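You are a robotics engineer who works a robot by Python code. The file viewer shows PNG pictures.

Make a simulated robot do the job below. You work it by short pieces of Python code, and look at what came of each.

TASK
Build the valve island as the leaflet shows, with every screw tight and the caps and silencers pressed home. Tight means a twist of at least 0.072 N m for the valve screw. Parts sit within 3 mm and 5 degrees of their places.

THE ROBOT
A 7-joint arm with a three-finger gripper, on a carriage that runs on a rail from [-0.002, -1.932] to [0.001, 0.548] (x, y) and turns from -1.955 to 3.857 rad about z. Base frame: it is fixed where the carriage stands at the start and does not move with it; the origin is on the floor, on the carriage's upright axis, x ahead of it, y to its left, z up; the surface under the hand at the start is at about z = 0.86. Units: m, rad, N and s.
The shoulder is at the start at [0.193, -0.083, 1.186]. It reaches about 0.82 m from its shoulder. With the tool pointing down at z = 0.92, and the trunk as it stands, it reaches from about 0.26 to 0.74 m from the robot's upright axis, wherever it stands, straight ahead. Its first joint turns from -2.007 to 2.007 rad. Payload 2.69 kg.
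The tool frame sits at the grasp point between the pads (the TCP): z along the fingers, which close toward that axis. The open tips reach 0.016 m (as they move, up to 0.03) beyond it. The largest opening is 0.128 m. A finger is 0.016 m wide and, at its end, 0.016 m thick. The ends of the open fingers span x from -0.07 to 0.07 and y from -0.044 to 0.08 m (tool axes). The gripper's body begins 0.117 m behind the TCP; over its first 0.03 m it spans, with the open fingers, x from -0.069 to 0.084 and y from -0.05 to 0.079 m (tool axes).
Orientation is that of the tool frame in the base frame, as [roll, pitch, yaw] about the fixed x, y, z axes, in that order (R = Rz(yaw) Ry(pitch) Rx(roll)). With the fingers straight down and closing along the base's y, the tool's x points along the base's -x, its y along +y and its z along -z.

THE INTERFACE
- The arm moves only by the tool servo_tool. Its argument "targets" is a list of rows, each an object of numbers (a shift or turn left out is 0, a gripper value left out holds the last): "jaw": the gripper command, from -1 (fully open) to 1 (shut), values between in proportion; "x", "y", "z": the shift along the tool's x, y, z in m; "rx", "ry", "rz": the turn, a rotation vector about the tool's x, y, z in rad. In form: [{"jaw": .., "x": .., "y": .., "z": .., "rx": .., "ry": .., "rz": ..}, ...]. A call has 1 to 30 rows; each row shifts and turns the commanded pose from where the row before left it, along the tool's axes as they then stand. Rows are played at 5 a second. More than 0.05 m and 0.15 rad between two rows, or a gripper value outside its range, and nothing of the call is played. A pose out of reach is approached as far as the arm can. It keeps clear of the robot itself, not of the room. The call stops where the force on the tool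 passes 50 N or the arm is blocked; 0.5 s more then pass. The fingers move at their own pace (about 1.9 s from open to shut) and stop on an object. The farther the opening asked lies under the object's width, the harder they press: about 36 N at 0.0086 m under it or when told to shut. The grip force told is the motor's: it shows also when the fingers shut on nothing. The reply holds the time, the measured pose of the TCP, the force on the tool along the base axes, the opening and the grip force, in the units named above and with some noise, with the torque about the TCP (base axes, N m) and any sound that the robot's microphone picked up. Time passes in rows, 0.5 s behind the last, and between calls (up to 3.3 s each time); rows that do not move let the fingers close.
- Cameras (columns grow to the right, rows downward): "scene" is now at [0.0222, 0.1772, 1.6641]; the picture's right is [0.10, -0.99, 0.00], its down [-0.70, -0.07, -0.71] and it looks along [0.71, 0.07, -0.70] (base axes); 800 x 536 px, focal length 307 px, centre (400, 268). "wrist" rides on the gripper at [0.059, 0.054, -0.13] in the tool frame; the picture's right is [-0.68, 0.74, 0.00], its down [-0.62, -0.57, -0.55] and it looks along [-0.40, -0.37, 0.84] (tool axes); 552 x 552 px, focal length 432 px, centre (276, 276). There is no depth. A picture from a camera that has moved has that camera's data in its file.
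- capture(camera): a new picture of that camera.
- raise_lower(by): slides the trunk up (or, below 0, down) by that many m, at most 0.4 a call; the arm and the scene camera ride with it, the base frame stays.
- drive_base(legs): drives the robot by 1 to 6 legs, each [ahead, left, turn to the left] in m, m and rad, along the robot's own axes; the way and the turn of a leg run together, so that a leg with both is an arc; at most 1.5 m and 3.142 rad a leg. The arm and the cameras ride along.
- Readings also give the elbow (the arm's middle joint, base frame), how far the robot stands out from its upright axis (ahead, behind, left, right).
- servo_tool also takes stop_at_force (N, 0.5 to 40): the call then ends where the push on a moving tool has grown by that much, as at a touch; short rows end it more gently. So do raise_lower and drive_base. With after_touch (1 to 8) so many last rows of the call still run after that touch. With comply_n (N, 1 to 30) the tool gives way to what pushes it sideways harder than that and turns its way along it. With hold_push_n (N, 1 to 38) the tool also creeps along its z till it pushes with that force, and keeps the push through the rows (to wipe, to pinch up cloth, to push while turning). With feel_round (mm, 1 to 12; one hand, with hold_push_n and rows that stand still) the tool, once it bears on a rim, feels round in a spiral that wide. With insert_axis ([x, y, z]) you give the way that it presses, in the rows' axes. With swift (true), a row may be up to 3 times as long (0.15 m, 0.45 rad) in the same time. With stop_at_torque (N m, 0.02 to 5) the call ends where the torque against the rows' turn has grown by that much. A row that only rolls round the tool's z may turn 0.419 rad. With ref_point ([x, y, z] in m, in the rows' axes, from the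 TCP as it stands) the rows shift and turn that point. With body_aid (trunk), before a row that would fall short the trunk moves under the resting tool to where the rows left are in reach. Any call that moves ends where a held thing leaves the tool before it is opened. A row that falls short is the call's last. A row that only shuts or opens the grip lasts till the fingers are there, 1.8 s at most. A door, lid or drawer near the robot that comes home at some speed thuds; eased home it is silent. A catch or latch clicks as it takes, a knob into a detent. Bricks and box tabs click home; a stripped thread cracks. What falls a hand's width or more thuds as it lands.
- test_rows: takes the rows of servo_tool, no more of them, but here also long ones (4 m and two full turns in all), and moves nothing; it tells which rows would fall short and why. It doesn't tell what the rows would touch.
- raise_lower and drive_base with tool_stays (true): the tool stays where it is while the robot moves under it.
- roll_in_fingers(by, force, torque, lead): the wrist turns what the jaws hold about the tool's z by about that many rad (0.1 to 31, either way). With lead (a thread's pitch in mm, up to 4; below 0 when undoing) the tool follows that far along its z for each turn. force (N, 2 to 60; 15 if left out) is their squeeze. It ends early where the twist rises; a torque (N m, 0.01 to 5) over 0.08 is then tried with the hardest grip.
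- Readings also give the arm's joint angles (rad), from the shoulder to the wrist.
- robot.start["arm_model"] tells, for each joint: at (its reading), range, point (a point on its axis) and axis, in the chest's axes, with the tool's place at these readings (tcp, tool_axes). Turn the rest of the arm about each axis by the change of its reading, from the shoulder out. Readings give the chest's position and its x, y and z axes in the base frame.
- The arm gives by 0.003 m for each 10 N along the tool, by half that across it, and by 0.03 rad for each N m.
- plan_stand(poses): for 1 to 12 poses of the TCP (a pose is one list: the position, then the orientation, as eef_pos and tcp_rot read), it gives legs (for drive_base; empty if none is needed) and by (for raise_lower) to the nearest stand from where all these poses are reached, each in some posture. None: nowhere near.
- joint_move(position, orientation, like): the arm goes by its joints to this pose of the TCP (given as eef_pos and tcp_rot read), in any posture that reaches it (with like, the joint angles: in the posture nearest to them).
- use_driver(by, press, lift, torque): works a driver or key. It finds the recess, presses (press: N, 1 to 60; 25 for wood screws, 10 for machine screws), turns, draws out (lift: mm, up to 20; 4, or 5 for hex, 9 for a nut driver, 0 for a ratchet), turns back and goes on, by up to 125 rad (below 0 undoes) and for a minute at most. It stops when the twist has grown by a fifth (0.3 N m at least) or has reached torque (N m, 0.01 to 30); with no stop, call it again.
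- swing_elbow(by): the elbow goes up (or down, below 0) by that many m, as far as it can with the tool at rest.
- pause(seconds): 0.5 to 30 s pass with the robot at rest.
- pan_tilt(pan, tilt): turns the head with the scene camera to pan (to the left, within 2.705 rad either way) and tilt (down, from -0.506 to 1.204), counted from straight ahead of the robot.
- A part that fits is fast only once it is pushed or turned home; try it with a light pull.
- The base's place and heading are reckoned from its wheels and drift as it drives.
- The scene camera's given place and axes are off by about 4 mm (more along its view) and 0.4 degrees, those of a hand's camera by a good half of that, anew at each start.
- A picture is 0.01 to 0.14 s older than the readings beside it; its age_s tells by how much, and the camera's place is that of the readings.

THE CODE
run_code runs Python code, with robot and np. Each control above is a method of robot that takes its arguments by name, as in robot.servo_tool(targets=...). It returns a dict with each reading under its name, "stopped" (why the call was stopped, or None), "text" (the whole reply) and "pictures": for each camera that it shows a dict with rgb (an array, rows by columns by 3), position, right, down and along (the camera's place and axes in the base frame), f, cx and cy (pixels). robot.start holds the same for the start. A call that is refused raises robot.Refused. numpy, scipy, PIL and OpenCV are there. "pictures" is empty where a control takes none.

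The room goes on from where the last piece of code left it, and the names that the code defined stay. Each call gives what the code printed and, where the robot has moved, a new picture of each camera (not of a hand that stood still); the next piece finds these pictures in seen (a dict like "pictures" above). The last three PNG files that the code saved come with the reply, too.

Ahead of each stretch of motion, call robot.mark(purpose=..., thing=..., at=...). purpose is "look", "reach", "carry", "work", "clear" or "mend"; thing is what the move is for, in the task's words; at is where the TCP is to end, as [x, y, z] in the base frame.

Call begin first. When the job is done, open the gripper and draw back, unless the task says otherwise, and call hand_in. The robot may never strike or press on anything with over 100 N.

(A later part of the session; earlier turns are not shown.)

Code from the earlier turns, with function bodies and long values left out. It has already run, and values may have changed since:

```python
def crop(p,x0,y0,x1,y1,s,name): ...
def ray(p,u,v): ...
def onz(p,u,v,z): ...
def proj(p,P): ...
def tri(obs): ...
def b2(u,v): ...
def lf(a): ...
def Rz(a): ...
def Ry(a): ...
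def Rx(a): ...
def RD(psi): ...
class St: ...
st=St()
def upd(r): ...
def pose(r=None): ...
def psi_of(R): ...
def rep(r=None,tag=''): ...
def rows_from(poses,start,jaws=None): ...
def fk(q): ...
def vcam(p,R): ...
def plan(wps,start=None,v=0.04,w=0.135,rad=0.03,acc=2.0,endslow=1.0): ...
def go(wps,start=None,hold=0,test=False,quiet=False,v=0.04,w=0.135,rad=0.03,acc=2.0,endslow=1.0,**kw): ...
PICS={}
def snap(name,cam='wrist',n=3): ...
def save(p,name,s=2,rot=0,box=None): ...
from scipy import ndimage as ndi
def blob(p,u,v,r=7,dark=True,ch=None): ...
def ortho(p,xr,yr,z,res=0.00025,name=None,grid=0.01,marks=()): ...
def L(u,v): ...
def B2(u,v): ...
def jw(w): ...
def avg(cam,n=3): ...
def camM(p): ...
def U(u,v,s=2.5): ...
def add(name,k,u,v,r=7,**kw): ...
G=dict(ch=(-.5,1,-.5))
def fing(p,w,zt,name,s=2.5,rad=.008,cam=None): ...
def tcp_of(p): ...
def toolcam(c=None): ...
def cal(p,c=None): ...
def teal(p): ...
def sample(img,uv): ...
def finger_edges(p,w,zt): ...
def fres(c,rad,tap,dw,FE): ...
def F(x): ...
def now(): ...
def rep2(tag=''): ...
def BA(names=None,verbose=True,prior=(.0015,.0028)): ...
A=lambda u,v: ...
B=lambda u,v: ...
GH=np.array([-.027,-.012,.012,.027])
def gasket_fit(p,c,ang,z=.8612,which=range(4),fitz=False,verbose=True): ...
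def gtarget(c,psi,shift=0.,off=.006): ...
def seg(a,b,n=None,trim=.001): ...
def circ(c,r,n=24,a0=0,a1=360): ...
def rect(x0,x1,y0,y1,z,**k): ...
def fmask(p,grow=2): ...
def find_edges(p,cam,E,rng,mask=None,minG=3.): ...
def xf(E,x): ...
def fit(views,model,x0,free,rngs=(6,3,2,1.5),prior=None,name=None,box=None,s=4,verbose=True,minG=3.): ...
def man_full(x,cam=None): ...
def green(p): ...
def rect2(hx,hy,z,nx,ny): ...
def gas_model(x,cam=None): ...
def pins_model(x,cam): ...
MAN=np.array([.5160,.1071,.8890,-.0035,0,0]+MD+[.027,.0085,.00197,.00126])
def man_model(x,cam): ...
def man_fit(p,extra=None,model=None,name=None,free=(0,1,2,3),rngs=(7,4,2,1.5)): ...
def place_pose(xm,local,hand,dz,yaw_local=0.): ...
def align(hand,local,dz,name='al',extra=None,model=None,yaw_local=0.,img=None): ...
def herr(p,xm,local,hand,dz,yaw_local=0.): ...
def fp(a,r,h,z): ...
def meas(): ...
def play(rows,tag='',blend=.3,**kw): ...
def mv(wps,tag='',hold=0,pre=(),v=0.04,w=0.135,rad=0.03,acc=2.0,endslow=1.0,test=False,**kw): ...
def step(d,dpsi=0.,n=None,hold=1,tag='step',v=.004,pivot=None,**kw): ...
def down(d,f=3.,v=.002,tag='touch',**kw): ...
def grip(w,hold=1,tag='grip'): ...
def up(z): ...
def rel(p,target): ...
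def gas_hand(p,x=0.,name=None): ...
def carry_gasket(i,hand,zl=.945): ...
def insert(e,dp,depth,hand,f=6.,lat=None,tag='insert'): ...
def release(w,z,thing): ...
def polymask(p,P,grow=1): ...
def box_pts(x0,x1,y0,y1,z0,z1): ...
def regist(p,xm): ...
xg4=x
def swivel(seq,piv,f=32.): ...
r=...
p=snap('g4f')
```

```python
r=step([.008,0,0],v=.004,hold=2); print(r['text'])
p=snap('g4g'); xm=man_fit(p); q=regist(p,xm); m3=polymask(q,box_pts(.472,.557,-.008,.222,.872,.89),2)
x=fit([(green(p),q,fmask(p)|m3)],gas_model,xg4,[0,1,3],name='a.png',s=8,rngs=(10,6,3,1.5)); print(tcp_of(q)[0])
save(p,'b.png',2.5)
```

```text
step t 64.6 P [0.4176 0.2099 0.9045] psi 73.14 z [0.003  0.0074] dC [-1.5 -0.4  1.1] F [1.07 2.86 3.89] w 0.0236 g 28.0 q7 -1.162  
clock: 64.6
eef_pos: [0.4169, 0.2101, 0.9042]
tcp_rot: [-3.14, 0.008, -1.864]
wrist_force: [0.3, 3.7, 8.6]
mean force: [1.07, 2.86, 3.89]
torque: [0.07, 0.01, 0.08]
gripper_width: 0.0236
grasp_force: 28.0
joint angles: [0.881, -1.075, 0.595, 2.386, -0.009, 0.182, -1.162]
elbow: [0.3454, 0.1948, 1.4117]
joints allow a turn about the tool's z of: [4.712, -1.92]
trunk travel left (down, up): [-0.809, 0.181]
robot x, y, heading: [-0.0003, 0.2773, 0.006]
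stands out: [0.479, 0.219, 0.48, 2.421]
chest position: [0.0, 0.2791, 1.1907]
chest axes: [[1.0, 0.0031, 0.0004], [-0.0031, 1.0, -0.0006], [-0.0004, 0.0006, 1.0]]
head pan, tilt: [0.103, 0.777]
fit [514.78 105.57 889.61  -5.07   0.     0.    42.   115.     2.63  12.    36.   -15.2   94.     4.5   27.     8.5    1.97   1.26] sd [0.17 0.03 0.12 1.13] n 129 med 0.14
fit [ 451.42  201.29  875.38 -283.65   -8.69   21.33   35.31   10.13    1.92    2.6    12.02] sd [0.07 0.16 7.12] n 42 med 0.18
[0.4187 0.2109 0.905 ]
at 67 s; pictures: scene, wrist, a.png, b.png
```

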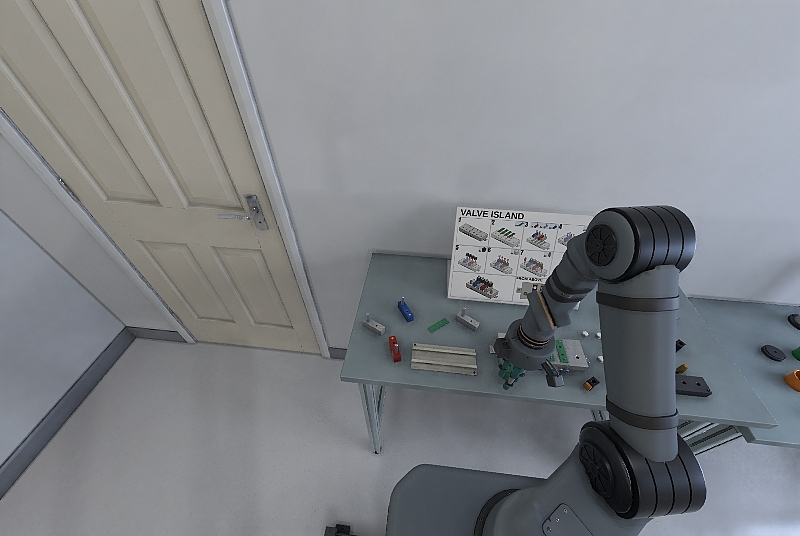

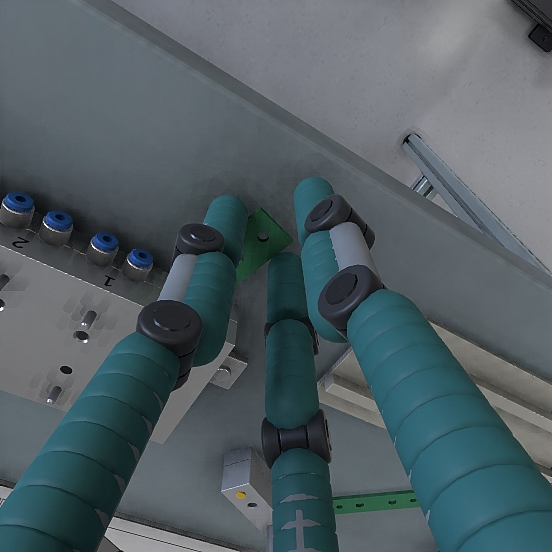

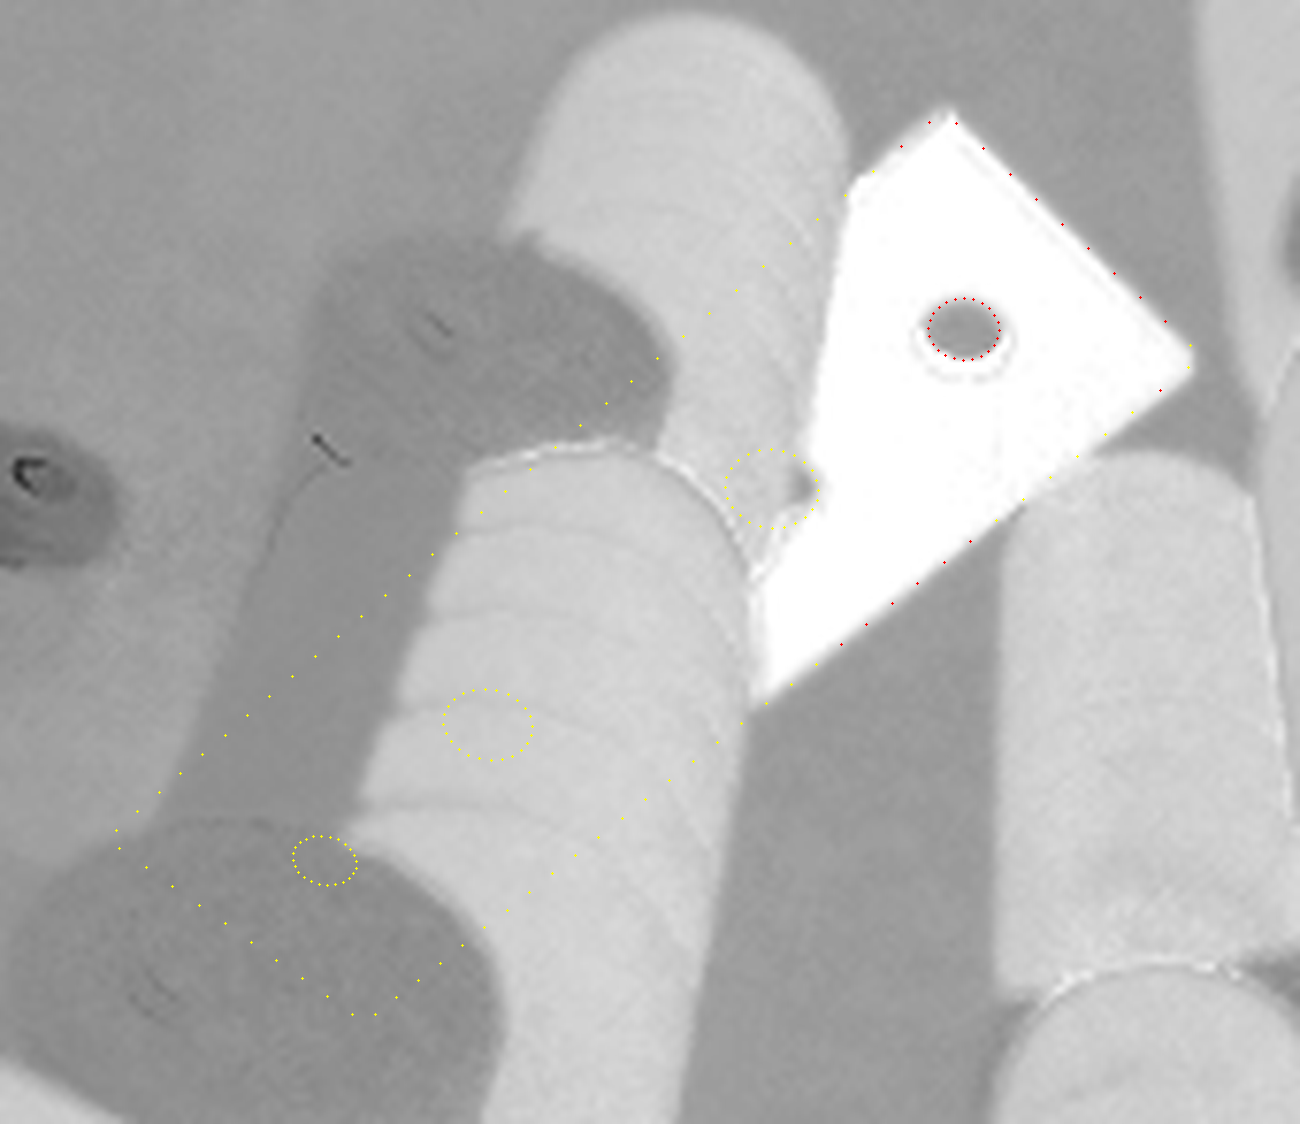

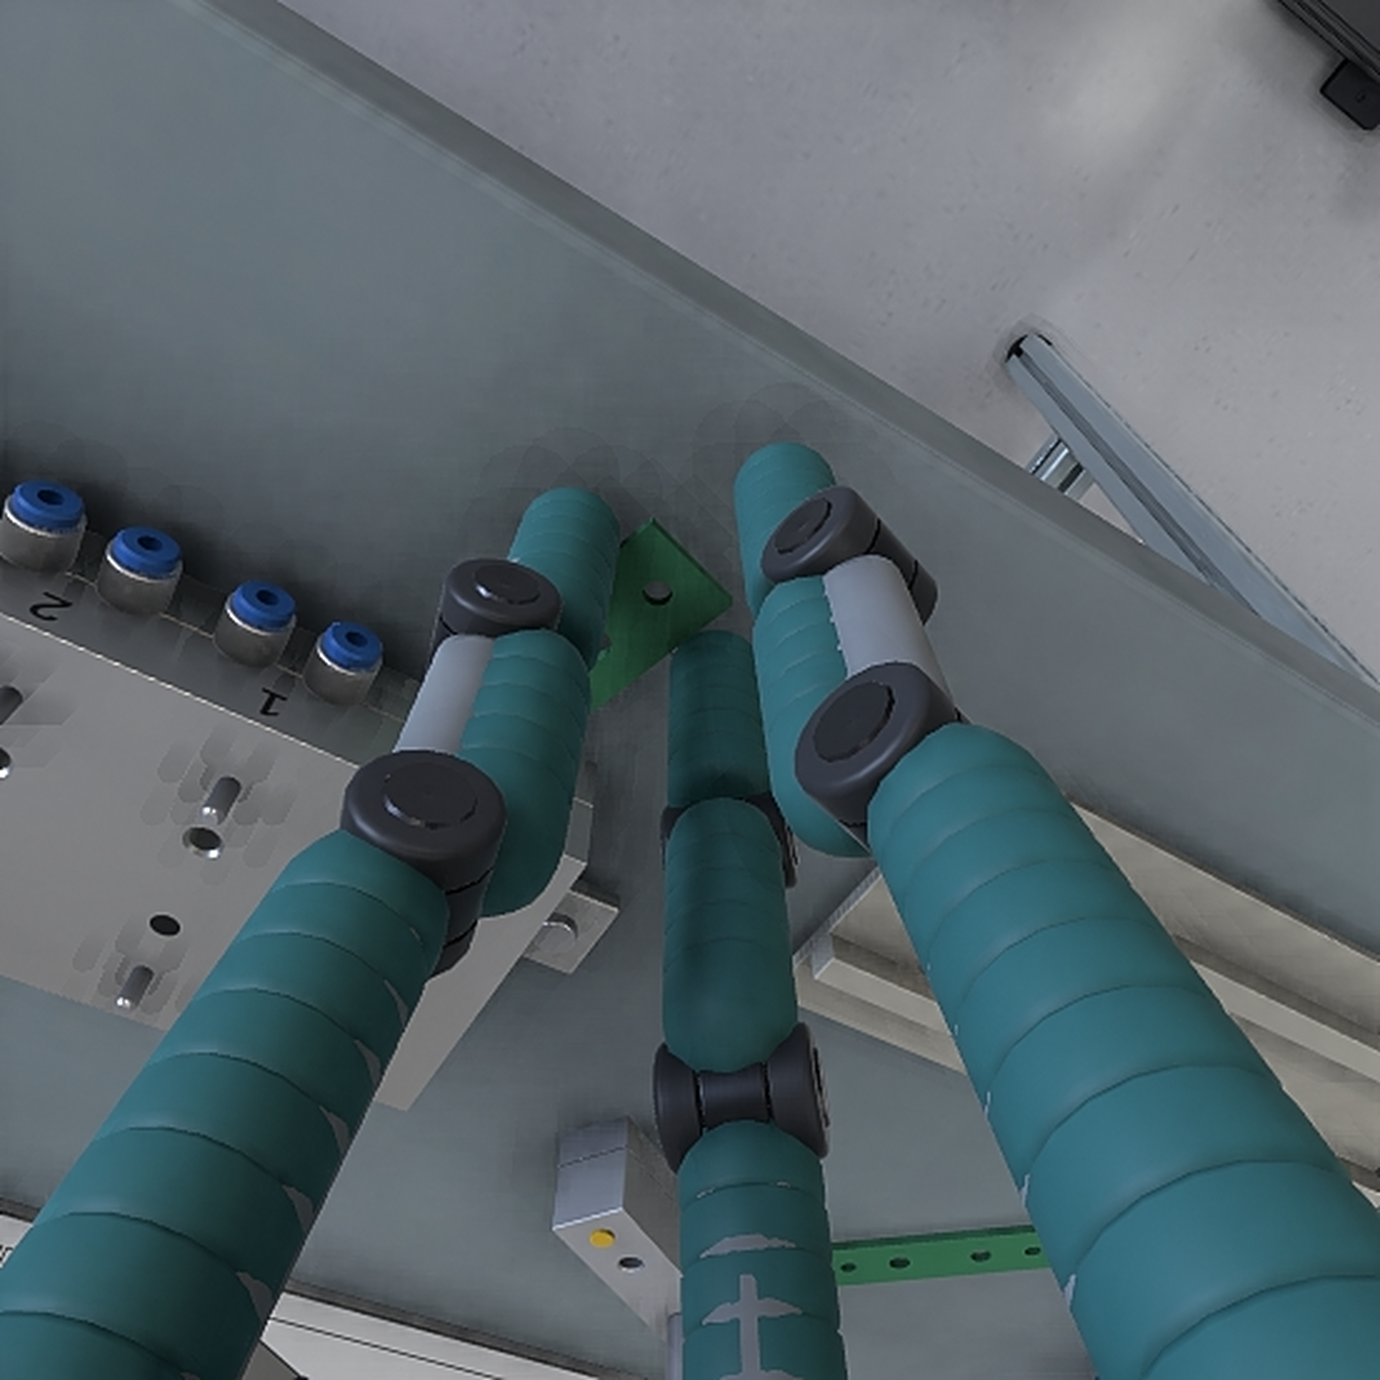

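```python
robot.mark(purpose='mend',thing='gasket',at=[.428,.208,.903])
st.C=(st.C[0],RD(73.5))
grip(.032,hold=0)
p=snap('g4h'); xm=man_fit(p); q=regist(p,xm); m3=polymask(q,box_pts(.472,.557,-.008,.222,.872,.89),2)
x=fit([(green(p),q,fmask(p)|m3)],gas_model,x,[0,1,3],rngs=(10,6,3,1.5)); tq,Rq=tcp_of(q); print(tq,psi_of(Rq),Rq[:,2])
st.C=meas()
a_=np.array([np.cos(x[3]),np.sin(x[3]),0]); T=x[:3]-.0245*a_; T[2]=.901
mv([(rel(q,T),RD(90+np.degrees(x[3])))],v=.01)
grip(0,hold=1)
p=snap('g4i'); save(p,'b.png',5,0,(150,120,400,360))
def g4state(name,x0):
    p=snap(name,n=1); xm=man_fit(p,rngs=(10,6,3,1.5)); q=regist(p,xm); tq,Rq=tcp_of(q)
    # start from the pose in the hand
    m3=polymask(q,box_pts(.472,.557,-.008,.222,.872,.89),2); best=None
    g=green(p); gm=(g['rgb'][...,0]>215); fm=fmask(p)|m3
    yy,xx=np.mgrid[140:340,190:360]; valid=~fm[140:340,190:360]; d=q['along']+((xx+.5-276)/432)[...,None]*q['right']+((yy+.5-276)/432)[...,None]*q['down']
    P=q['position']+d*((x0[2]-q['position'][2])/d[...,2])[...,None]; P=P[valid][:,:2]; tgt=gm[140:340,190:360][valid]
    ang0=np.radians(psi_of(Rq)-90)
    for da in np.radians(np.arange(-24,25,3)):
        a=np.array([np.cos(ang0+da),np.sin(ang0+da)]); n=np.array([-a[1],a[0]]); pin=(tq+Rq@[0,-.0104,.027])[:2]
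        s=(P-pin)@a; t=(P-pin)@n
        for s0 in np.arange(5,34,1.)/1000:
            ins=(np.abs(s-s0)<.035)&(np.abs(t)<.01)
            for h in GH: ins&=(s-s0-h)**2+t**2>.0024**2
            sc=(ins!=tgt).sum()
            if best is None or sc<best[0]: best=(sc,pin+s0*a,ang0+da)
    xx0=np.array(x0,float); xx0[:2]=best[1]; xx0[3]=best[2]
    x=fit([(g,q,fm)],gas_model,xx0,[0,1,3],rngs=(5,3,1.5),verbose=False,name='a.png',s=6)
    cs=xf(np.array([[.035,.01,0,0,0,1],[.035,-.01,0,0,0,1.]]),x)[:,:3]
    h=Rq.T@(x[:3]-tq)
    print('gasket',x[:2],'ang %.1f'%np.degrees(x[3]),'depth L,R mm',np.round((cs[:,0]-.4738)*1000,1),'far y',cs[:,1],'in hand',np.round(h*1000,1),'tool ang %.1f'%(psi_of(Rq)-90),'T',st.r['torque']); return x
xg=g4state('g4i',xg4)
```

```text
grip t 68.4 P [0.4179 0.2102 0.9039] psi 73.06 z [0.0011 0.0058] dC [-0.8 -0.1  0.4] F [0.45 0.3  0.24] w 0.0319 g 0.0 q7 -1.155  
fit [515.07 106.94 888.23  -2.83   0.     0.    42.   115.     2.63  12.    36.   -15.2   94.     4.5   27.     8.5    1.97   1.26] sd [0.14 0.03 0.1  0.93] n 145 med 0.13
fit [ 451.39  201.05  875.38 -291.26   -8.69   21.33   35.31   10.13    1.92    2.6    12.02] sd [0.06 0.1  5.45] n 75 med 0.29
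[0.4191 0.2106 0.9049] 73.08270160149256 [ 0.001   0.0057 -1.    ]
 t 69.6 P [0.4258 0.2092 0.9005] psi 73.13 z [-0.0077 -0.0042] dC [-0.7  1.1  0.3] F [-0.2 -0.8 -0.2] w 0.0319 g 0.0 q7 -1.126  
grip t 75.0 P [0.427  0.2081 0.9013] psi 73.08 z [-0.0032 -0.0039] dC [ 0.6 -0.   1.1] F [ 1.69 -0.29  2.11] w 0.0236 g 35.8 q7 -1.121  
fit [515.63 106.44 890.08  -2.01   0.     0.    42.   115.     2.63  12.    36.   -15.2   94.     4.5   27.     8.5    1.97   1.26] sd [0.12 0.02 0.09 0.9 ] n 145 med 0.12
gasket [0.4512 0.201 ] ang -16.6 depth L,R mm [13.8  8.1] far y [0.2005 0.1814] in hand [  0.1 -24.8  26.2] tool ang -17.0 T [0.15, -0.21, -0.09]
at 78 s; pictures: scene, wrist, b.png, a.png
```

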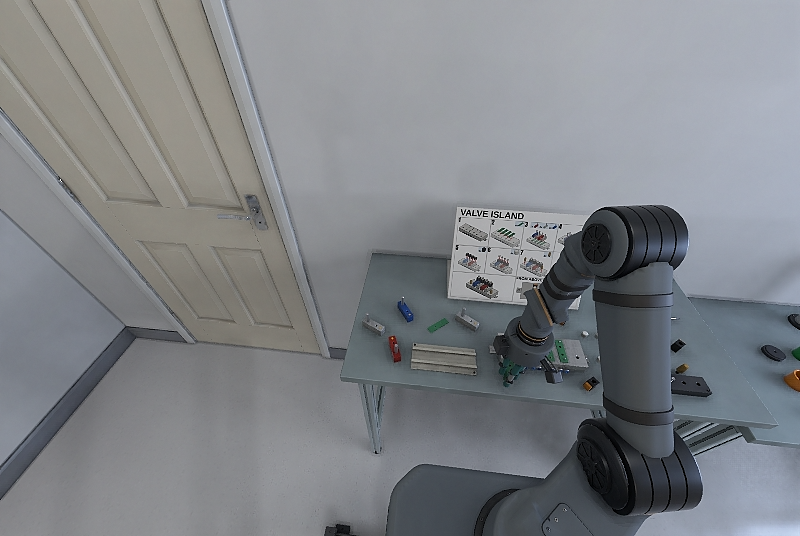

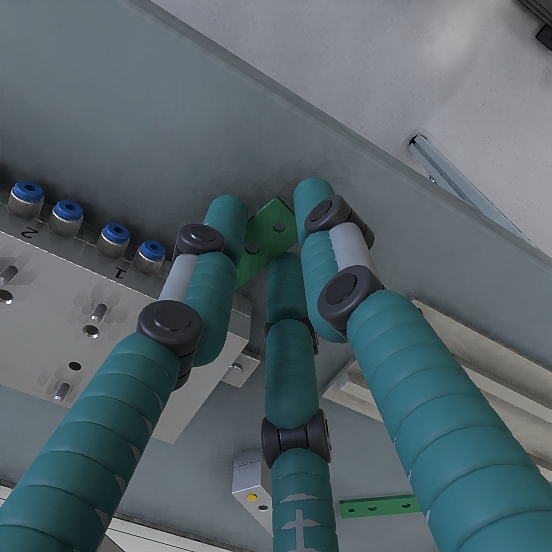

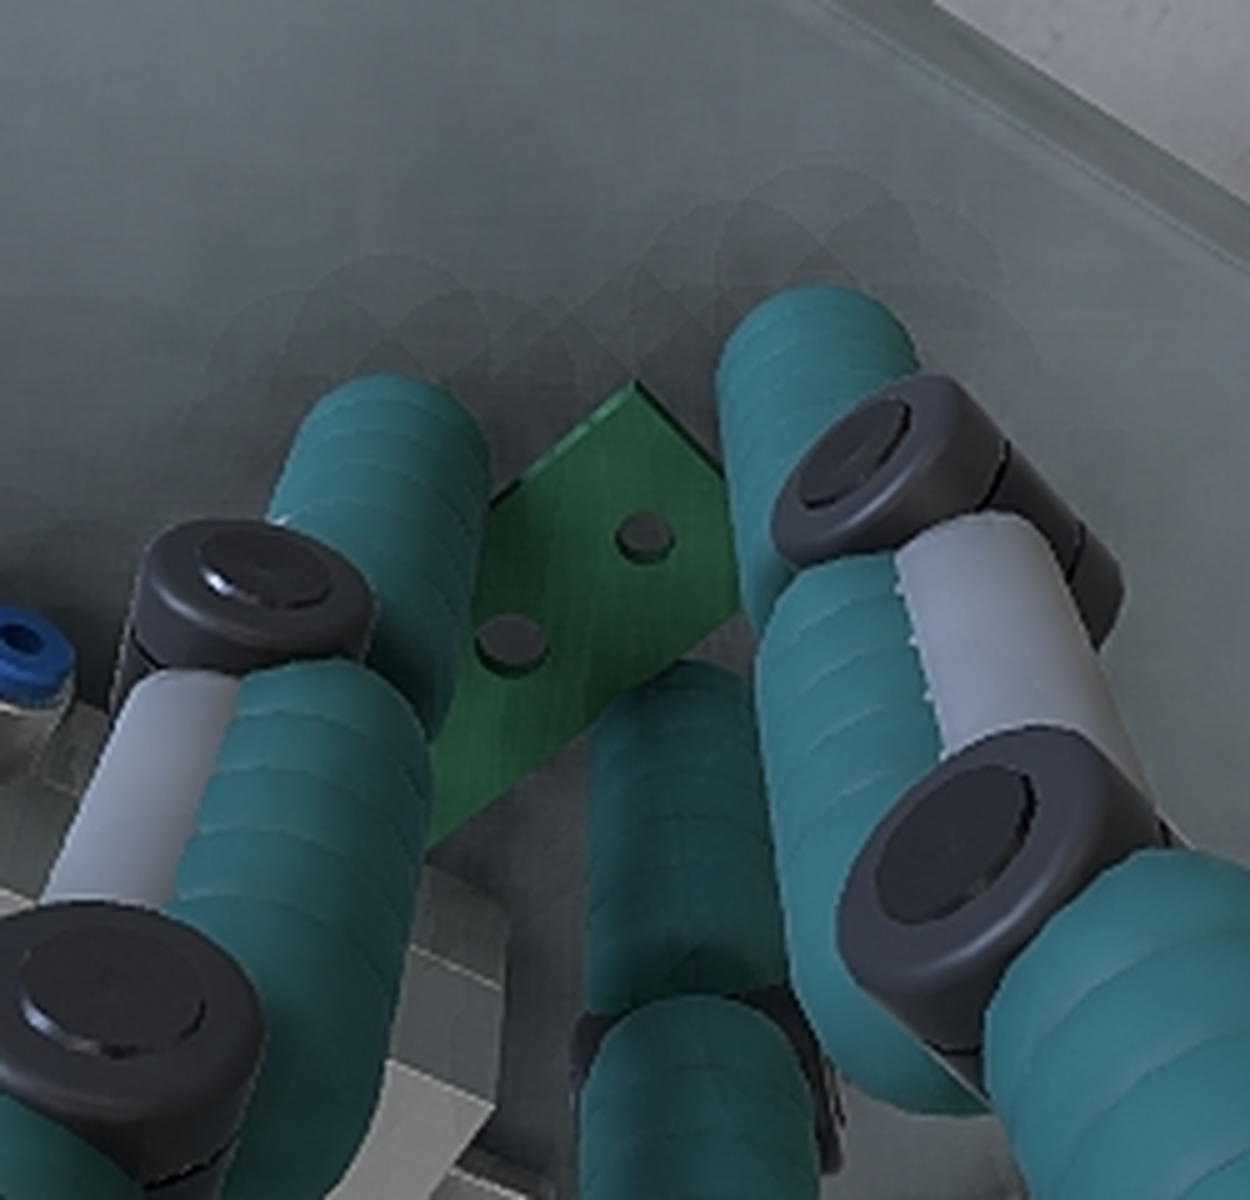

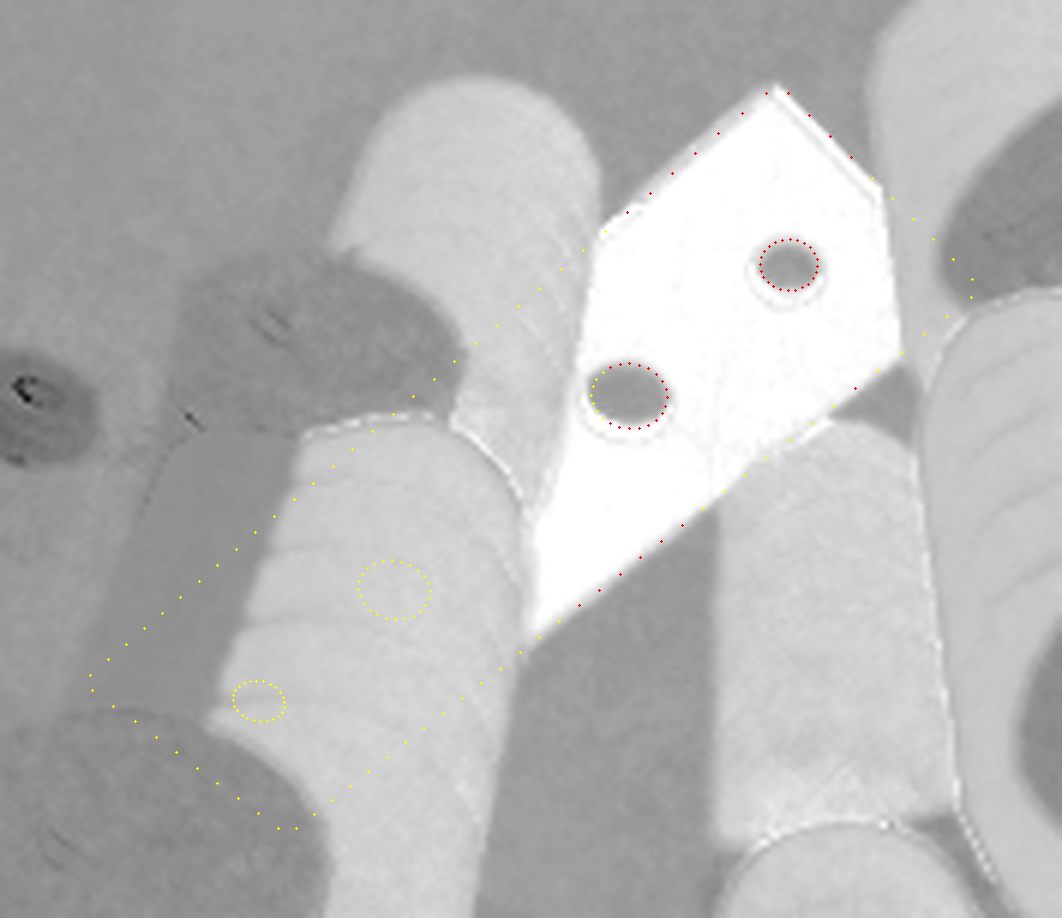

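```python
robot.mark(purpose='work',thing='gasket',at=[.42,.187,.902])
r=swivel([(0,[-.004,.001,.0006],1),(24,[-.006,.0,.0006],10)],np.array([.478,.188,0]),f=35.)
xg=g4state('g4j',xg); print(st.r['joint angles'])
```

```text
swivel t 81.3 P [0.4271 0.2033 0.9015] psi 90.13 z [0.0258 0.0191] dC [ 2.2 -0.9  1.2] F [ 1.5  8.9 -8.9] w 0.0255 g 36.3 q7 -1.573 STOP: stopped in row 10: the force on the tool changed by as much as was asked; the commanded pose now lies on the row's line, as far along as the tool got 
fit [515.2  106.8  890.    -1.65   0.     0.    42.   115.     2.63  12.    36.   -15.2   94.     4.5   27.     8.5    1.97   1.26] sd [0.19 0.04 0.19 1.06] n 104 med 0.18
gasket [0.4511 0.2003] ang -15.6 depth L,R mm [13.7  8.3] far y [0.2005 0.1812] in hand [  4.  -23.1  26.8] tool ang 0.1 T [0.03, -0.04, -0.31]
[0.904, -1.063, 0.609, 2.374, 0.082, 0.154, -1.573]
at 82 s; pictures: scene, wrist, a.png
```

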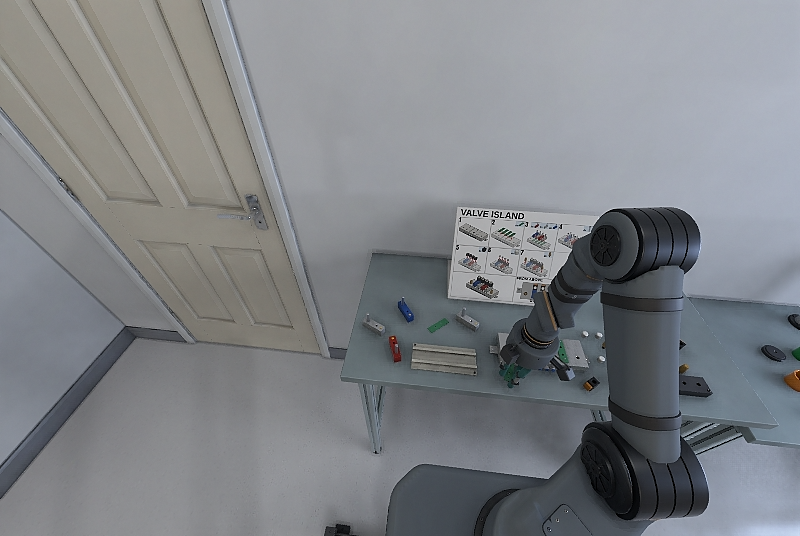

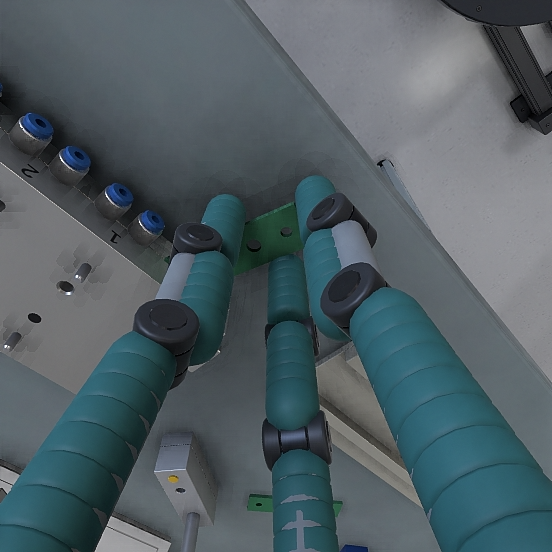

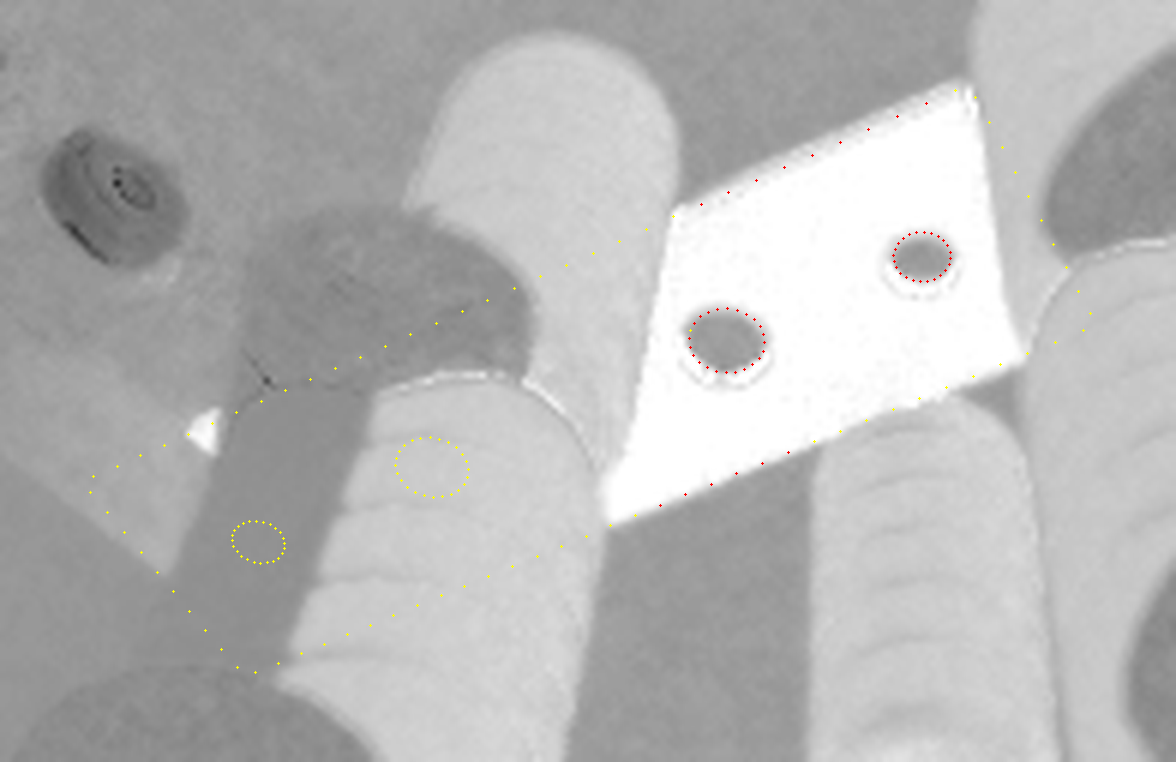

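```python
for k in['g4b','g4c','g4d','g4e','g4g','g4h','g4i','g4j']:
    p=PICS[k]; m=fmask(p); a=p['rgb'].astype(float)+4; m=m|ndi.binary_dilation(ndi.binary_opening((a[...,1]-(a[...,0]+a[...,2])/2)/a.mean(2)>.2),iterations=2)
    xm=fit([(p,p,m)],man_model,MAN,[0,1,2,3],rngs=(8,4,2,1.5),prior={3:.003},verbose=False); q=regist(p,xm); out=[]
    for h in(-.027,-.012):
        P=xf(np.array([[h,0,0,0,0,1.]]),xg4)[0,:3]; uv=proj(q,P)
        if m[int(uv[1]),int(uv[0])] and fmask(p)[int(uv[1]),int(uv[0])]: out.append(None); continue
        b=blob(p,uv[0]-.5,uv[1]-.5,11,**G); out.append((np.round((onz(q,*b[:2],P[2])-P)[:2]*1000,2),round(b[2],1)))
    print(k,out)
for l in st.log[-8:]: print(l['clock'],l['wrist_force'],l['torque'],l['grasp_force'],l['chest position'])
save(PICS['g4c'],'a.png',14,0,(190,265,270,345))
```

```text
g4b [(array([ 0.12, -0.01]), np.float64(9.8)), (array([ 0.04, -0.25]), np.float64(11.9))]
g4c [(array([ 0.23, -0.05]), np.float64(10.4)), (array([ 0.06, -0.18]), np.float64(13.1))]
g4d [(array([-0.46,  0.5 ]), np.float64(10.5)), (array([-0.62,  0.29]), np.float64(13.1))]
g4e [(array([-0.43,  0.57]), np.float64(10.4)), (array([-0.68,  0.37]), np.float64(12.9))]
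g4g [(array([-0.64,  0.27]), np.float64(10.4)), None]
g4h [(array([-0.64,  0.18]), np.float64(10.6)), (array([-1.02, -0.14]), np.float64(12.4))]
g4i [(array([-0.9 ,  0.01]), np.float64(10.7)), (array([-1.2 , -0.19]), np.float64(12.8))]
g4j [(array([-1.17, -0.99]), np.float64(10.5)), (array([-0.99, -0.71]), np.float64(13.5))]
48.6 [1.0, 1.3, 10.6] [0.12, -0.27, 0.0] 27.4 [0.0007, 0.2781, 1.2041]
53.0 [2.9, 0.9, 7.0] [0.1, -0.17, -0.05] 28.4 [-0.0002, 0.2775, 1.2038]
59.6 [17.1, -0.5, 2.9] [0.04, -0.6, -0.02] 30.0 [0.0022, 0.2785, 1.1908]
64.6 [0.3, 3.7, 8.6] [0.07, 0.01, 0.08] 28.0 [0.0, 0.2791, 1.1907]
68.4 [-0.1, -0.6, -0.2] [0.01, 0.01, -0.01] 0.0 [0.0007, 0.279, 1.1899]
69.6 [-0.2, -0.8, -0.2] [0.01, 0.01, 0.0] 0.0 [0.0005, 0.2789, 1.19]
75.0 [1.3, 0.0, 9.3] [0.15, -0.21, -0.09] 35.8 [0.0005, 0.279, 1.19]
81.3 [1.5, 8.9, -8.9] [0.03, -0.04, -0.31] 36.3 [0.0008, 0.2781, 1.1902]
at 82 s; pictures: a.png
```

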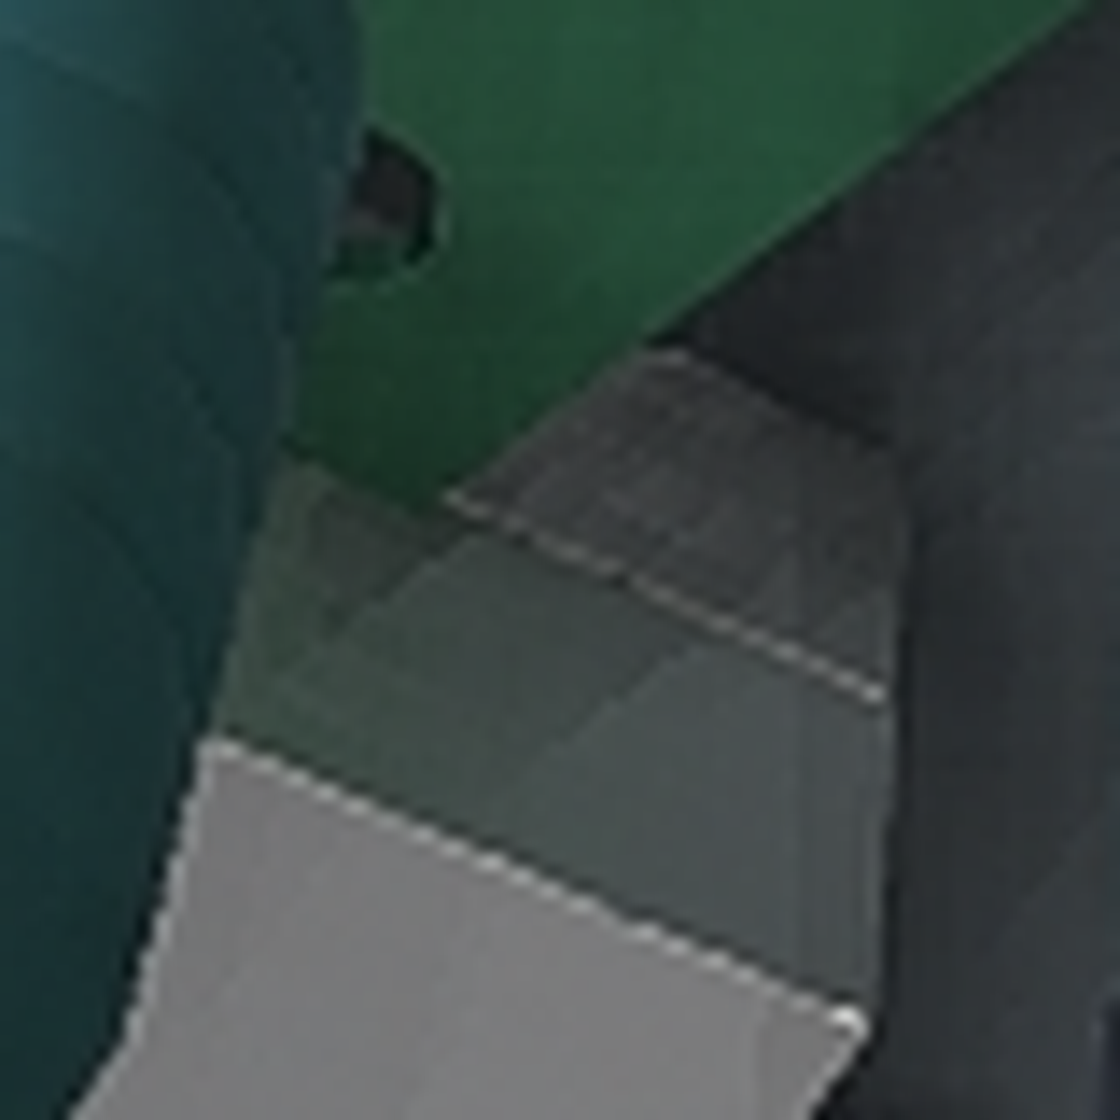

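```python
def wait(s,tag='pause'):
    r=upd(robot.pause(seconds=s)); print(tag,'t',r['clock'],'P',np.array(r['eef_pos']),'F',r.get('mean force',r['wrist_force']),'T',r['torque'],'w',r['gripper_width'],r['stopped'] or ''); return r
print(st.C[0],psi_of(st.C[1]),st.C[1][:,2])
st.C=(st.C[0],RD(90))
r=step([-.003,-.010,-.001],v=.003,hold=3)
xg=g4state('g4k',xg)
wait(5)
xg=g4state('g4l',xg)
```

```text
[0.4248 0.2043 0.9003] 90.13093517158285 [ 0.0258  0.0191 -0.9995]
step t 86.1 P [0.4267 0.2014 0.9023] psi 90.80 z [0.0308 0.0373] dC [4.9 7.2 3.1] F [ 2.86 25.95  1.97] w 0.0252 g 36.4 q7 -1.716  
fit [515.13 105.53 890.84  -1.54   0.     0.    42.   115.     2.63  12.    36.   -15.2   94.     4.5   27.     8.5    1.97   1.26] sd [0.2  0.04 0.19 0.97] n 108 med 0.17
gasket [0.4509 0.1992] ang -14.3 depth L,R mm [13.4  8.5] far y [0.2002 0.1808] in hand [  4.1 -23.   27. ] tool ang 0.8 T [0.86, 0.02, -0.22]
pause t 93.5 P [0.4234 0.1999 0.9011] F [2.64, 22.3, 1.66] T [0.38, -0.07, -0.02] w 0.0247 
fit [514.58 106.7  889.78  -1.28   0.     0.    42.   115.     2.63  12.    36.   -15.2   94.     4.5   27.     8.5    1.97   1.26] sd [0.19 0.04 0.2  1.11] n 109 med 0.20
gasket [0.4496 0.1983] ang -11.2 depth L,R mm [12.1  8.2] far y [0.2012 0.1816] in hand [  3.  -23.3  27.8] tool ang 0.6 T [0.38, -0.07, -0.02]
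at 94 s; pictures: scene, wrist, a.png
```

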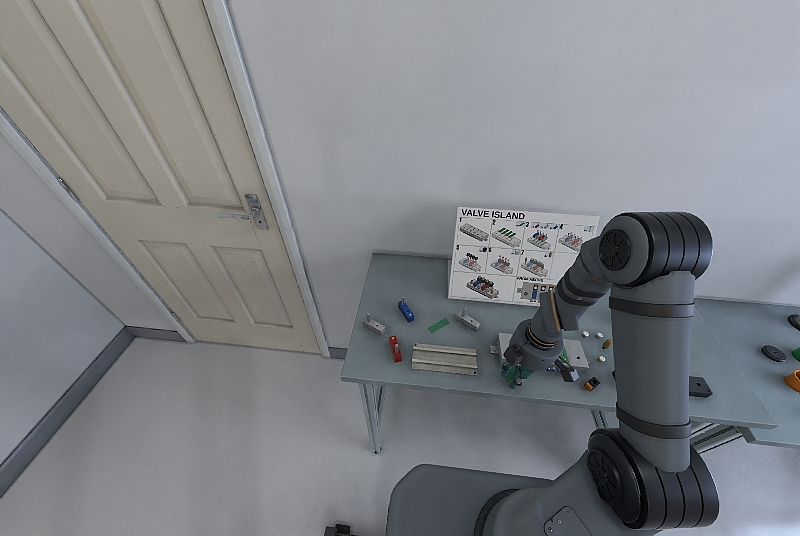

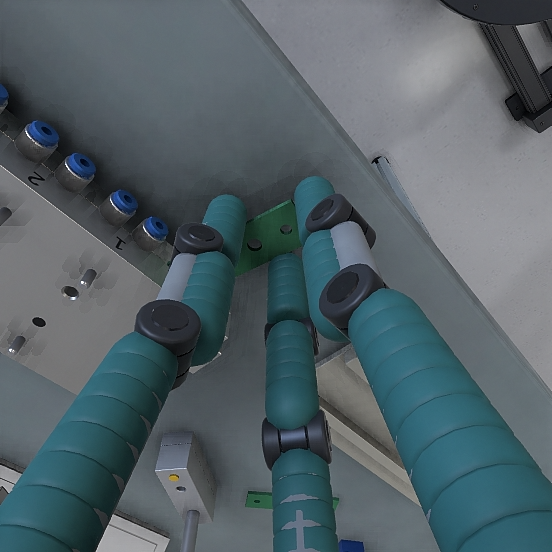

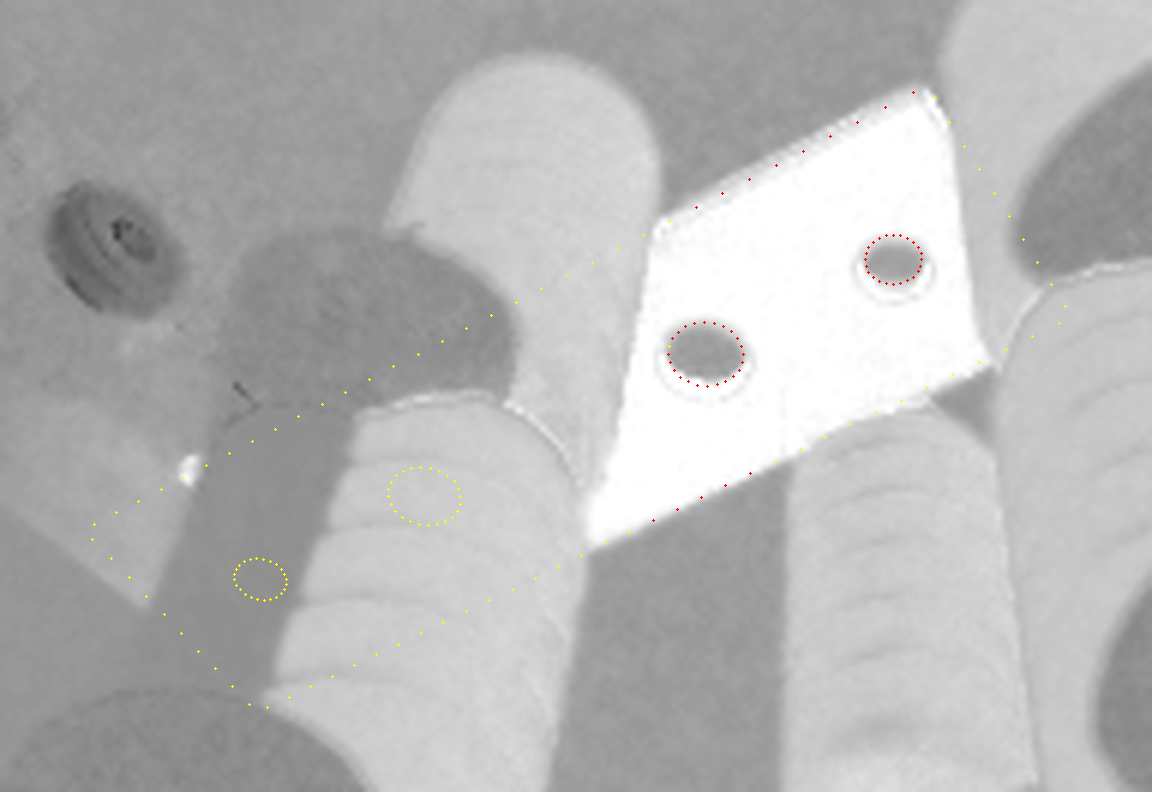

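```python
def ease(Fpull,Fside,xg,n=28,lead=4.):
    r=st.r; F=np.array(r.get('mean force',r['wrist_force'])); a=np.array([np.cos(xg[3]),np.sin(xg[3]),0]); nn=np.array([-a[1],a[0],0])
    Fd=Fpull*a+Fside*nn; d=-(Fd-F)*np.array([.00055,.00033,.0002]); d=np.clip(d,-.006,.006)
    dpsi=float(np.clip(90+np.degrees(xg[3])+lead-psi_of(st.C[1]),-5,5))
    R=st.C[1]; h=R@np.array([0,-.0104,0]); d=d+h-Rz(dpsi)@h
    poses=[(st.C[0]+d*(i+1)/5,Rz(dpsi*(i+1)/5)@R) for i in range(5)]
    return play(rows_from(poses,st.C)+[dict(x=0.) for i in range(n-5)],'ease')
st.r['mean force']=[2.64,22.3,1.66]
for i in range(3):
    r=ease(11,26,xg); xg=g4state('g4m',xg)
    if r['stopped'] or np.linalg.norm(r['mean force'])<6: break
```

```text
ease t 101.9 P [0.4221 0.197  0.9013] psi 86.36 z [0.0386 0.0259] dC [6.2 2.1 1.7] F [ 7.93 15.15  0.03] w 0.0237 g 35.4 q7 -1.564  
fit [514.07 106.44 890.18  -2.84   0.     0.    42.   115.     2.63  12.    36.   -15.2   94.     4.5   27.     8.5    1.97   1.26] sd [0.19 0.03 0.17 1.07] n 125 med 0.17
gasket [0.4478 0.1954] ang -6.1 depth L,R mm [9.9 7.7] far y [0.2016 0.1818] in hand [  1.  -23.8  27.6] tool ang -3.6 T [0.39, -0.21, 0.26]
ease t 110.2 P [0.421  0.1949 0.9021] psi 89.04 z [0.0423 0.0252] dC [8.4 3.7 2.5] F [11.13 17.15 -0.35] w 0.0237 g 35.9 q7 -1.623  
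fit [513.83 107.64 889.42  -2.27   0.     0.    42.   115.     2.63  12.    36.   -15.2   94.     4.5   27.     8.5    1.97   1.26] sd [0.18 0.03 0.16 1.01] n 130 med 0.16
gasket [0.4476 0.1934] ang -3.5 depth L,R mm [9.3 8.1] far y [0.2012 0.1813] in hand [  0.8 -24.   27.9] tool ang -0.9 T [0.41, -0.27, 0.24]
ease t 118.1 P [0.4214 0.1914 0.9025] psi 91.56 z [0.0502 0.0234] dC [9.5 3.4 3. ] F [12.59 14.59 -0.58] w 0.0237 g 36.0 q7 -1.66  
fit [515.59 107.08 890.2   -2.39   0.     0.    42.   115.     2.63  12.    36.   -15.2   94.     4.5   27.     8.5    1.97   1.26] sd [0.17 0.03 0.16 0.96] n 127 med 0.14
gasket [0.4474 0.1915] ang -0.2 depth L,R mm [8.6 8.6] far y [0.2013 0.1813] in hand [  0.8 -24.1  27.8] tool ang 1.6 T [0.39, -0.33, 0.16]
at 119 s; pictures: scene, wrist, a.png
```

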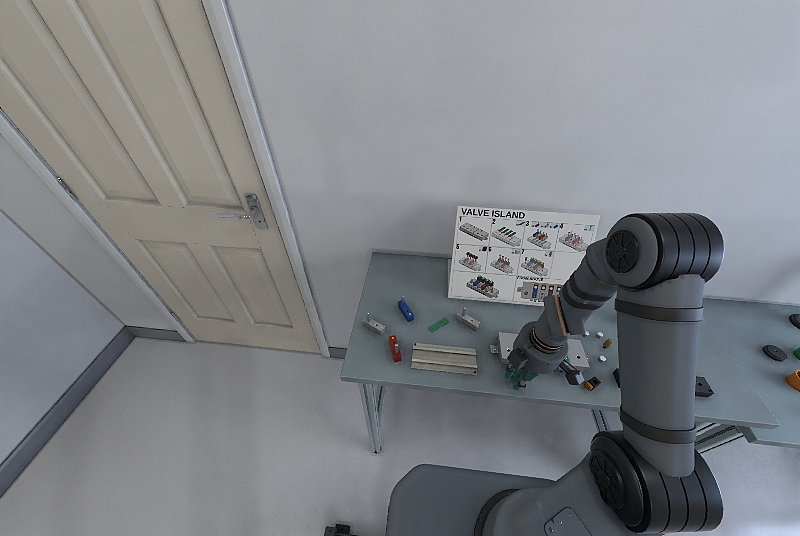

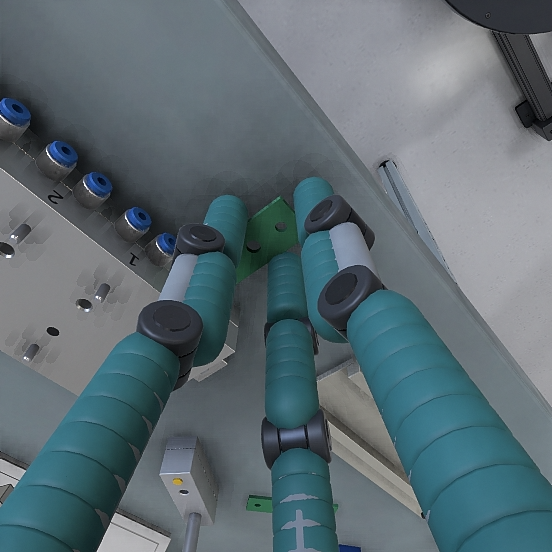

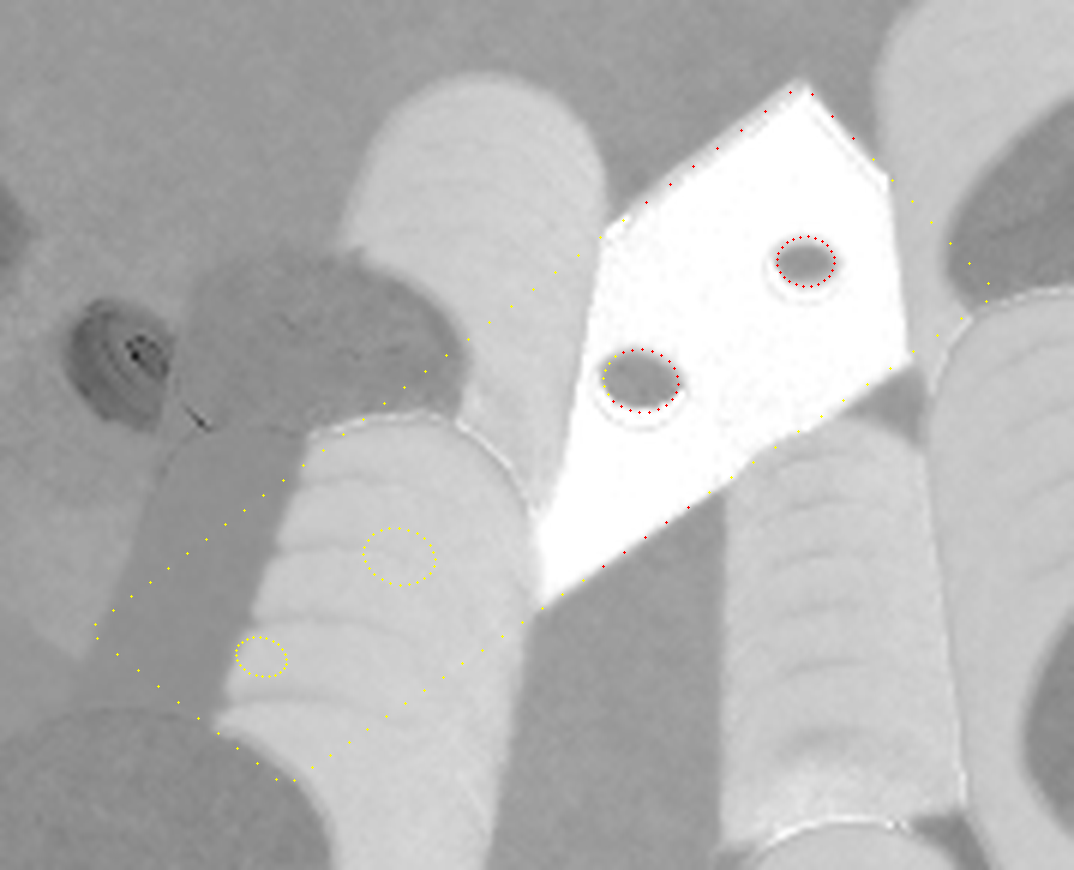

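```python
def ease(Fpull,Fside,xg,n=29,lead=4.,adv=.003):
    r=st.r; F=np.array(r.get('mean force',r['wrist_force'])); a=np.array([np.cos(xg[3]),np.sin(xg[3]),0]); nn=np.array([-a[1],a[0],0])
    Fd=Fpull*a+Fside*nn; d=-(Fd-F)*np.array([.00055,.00033,.0002]); d=np.clip(d,-.012,.012)
    dpsi=float(np.clip(90+np.degrees(xg[3])+lead*np.sign(Fside)-psi_of(st.C[1]),-7,7))
    R=st.C[1]; h=R@np.array([0,-.0104,0]); d=d+h-Rz(dpsi)@h; m=n-3
    poses=[(st.C[0]+d*min((i+1)/5,1)-nn*np.sign(Fside)*adv*(i+1)/m,Rz(dpsi*min((i+1)/8,1))@R) for i in range(m)]
    return play(rows_from(poses,st.C)+[dict(x=0.) for i in range(3)],'ease')
for i in range(2):
    r=ease(14,27,xg); xg=g4state('g4m',xg)
    if r['stopped'] or np.linalg.norm(r['mean force'])<6 or np.degrees(xg[3])>13: break
```

```text
ease t 127.1 P [0.4208 0.1863 0.9028] psi 95.19 z [0.0437 0.0323] dC [9.8 6.  3.4] F [11.56 21.31 -1.67] w 0.0237 g 36.0 q7 -1.796  
fit [514.57 107.16 891.23  -2.23   0.     0.    42.   115.     2.63  12.    36.   -15.2   94.     4.5   27.     8.5    1.97   1.26] sd [0.16 0.04 0.15 1.01] n 128 med 0.18
gasket [0.4473 0.1892] ang 3.9 depth L,R mm [7.7 9.1] far y [0.2016 0.1816] in hand [  0.4 -24.6  28.2] tool ang 5.2 T [0.54, -0.31, 0.25]
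ease t 135.3 P [0.4203 0.1826 0.9022] psi 99.57 z [0.0467 0.0306] dC [9.3 8.2 3.2] F [11.44 23.71  0.63] w 0.0237 g 36.1 q7 -1.881  
fit [514.26 107.54 890.44  -1.96   0.     0.    42.   115.     2.63  12.    36.   -15.2   94.     4.5   27.     8.5    1.97   1.26] sd [0.16 0.05 0.15 0.91] n 129 med 0.15
gasket [0.4474 0.1862] ang 8.2 depth L,R mm [6.8 9.6] far y [0.2011 0.1813] in hand [  0.6 -24.7  28. ] tool ang 9.5 T [0.65, -0.36, 0.22]
at 136 s; pictures: scene, wrist, a.png
```

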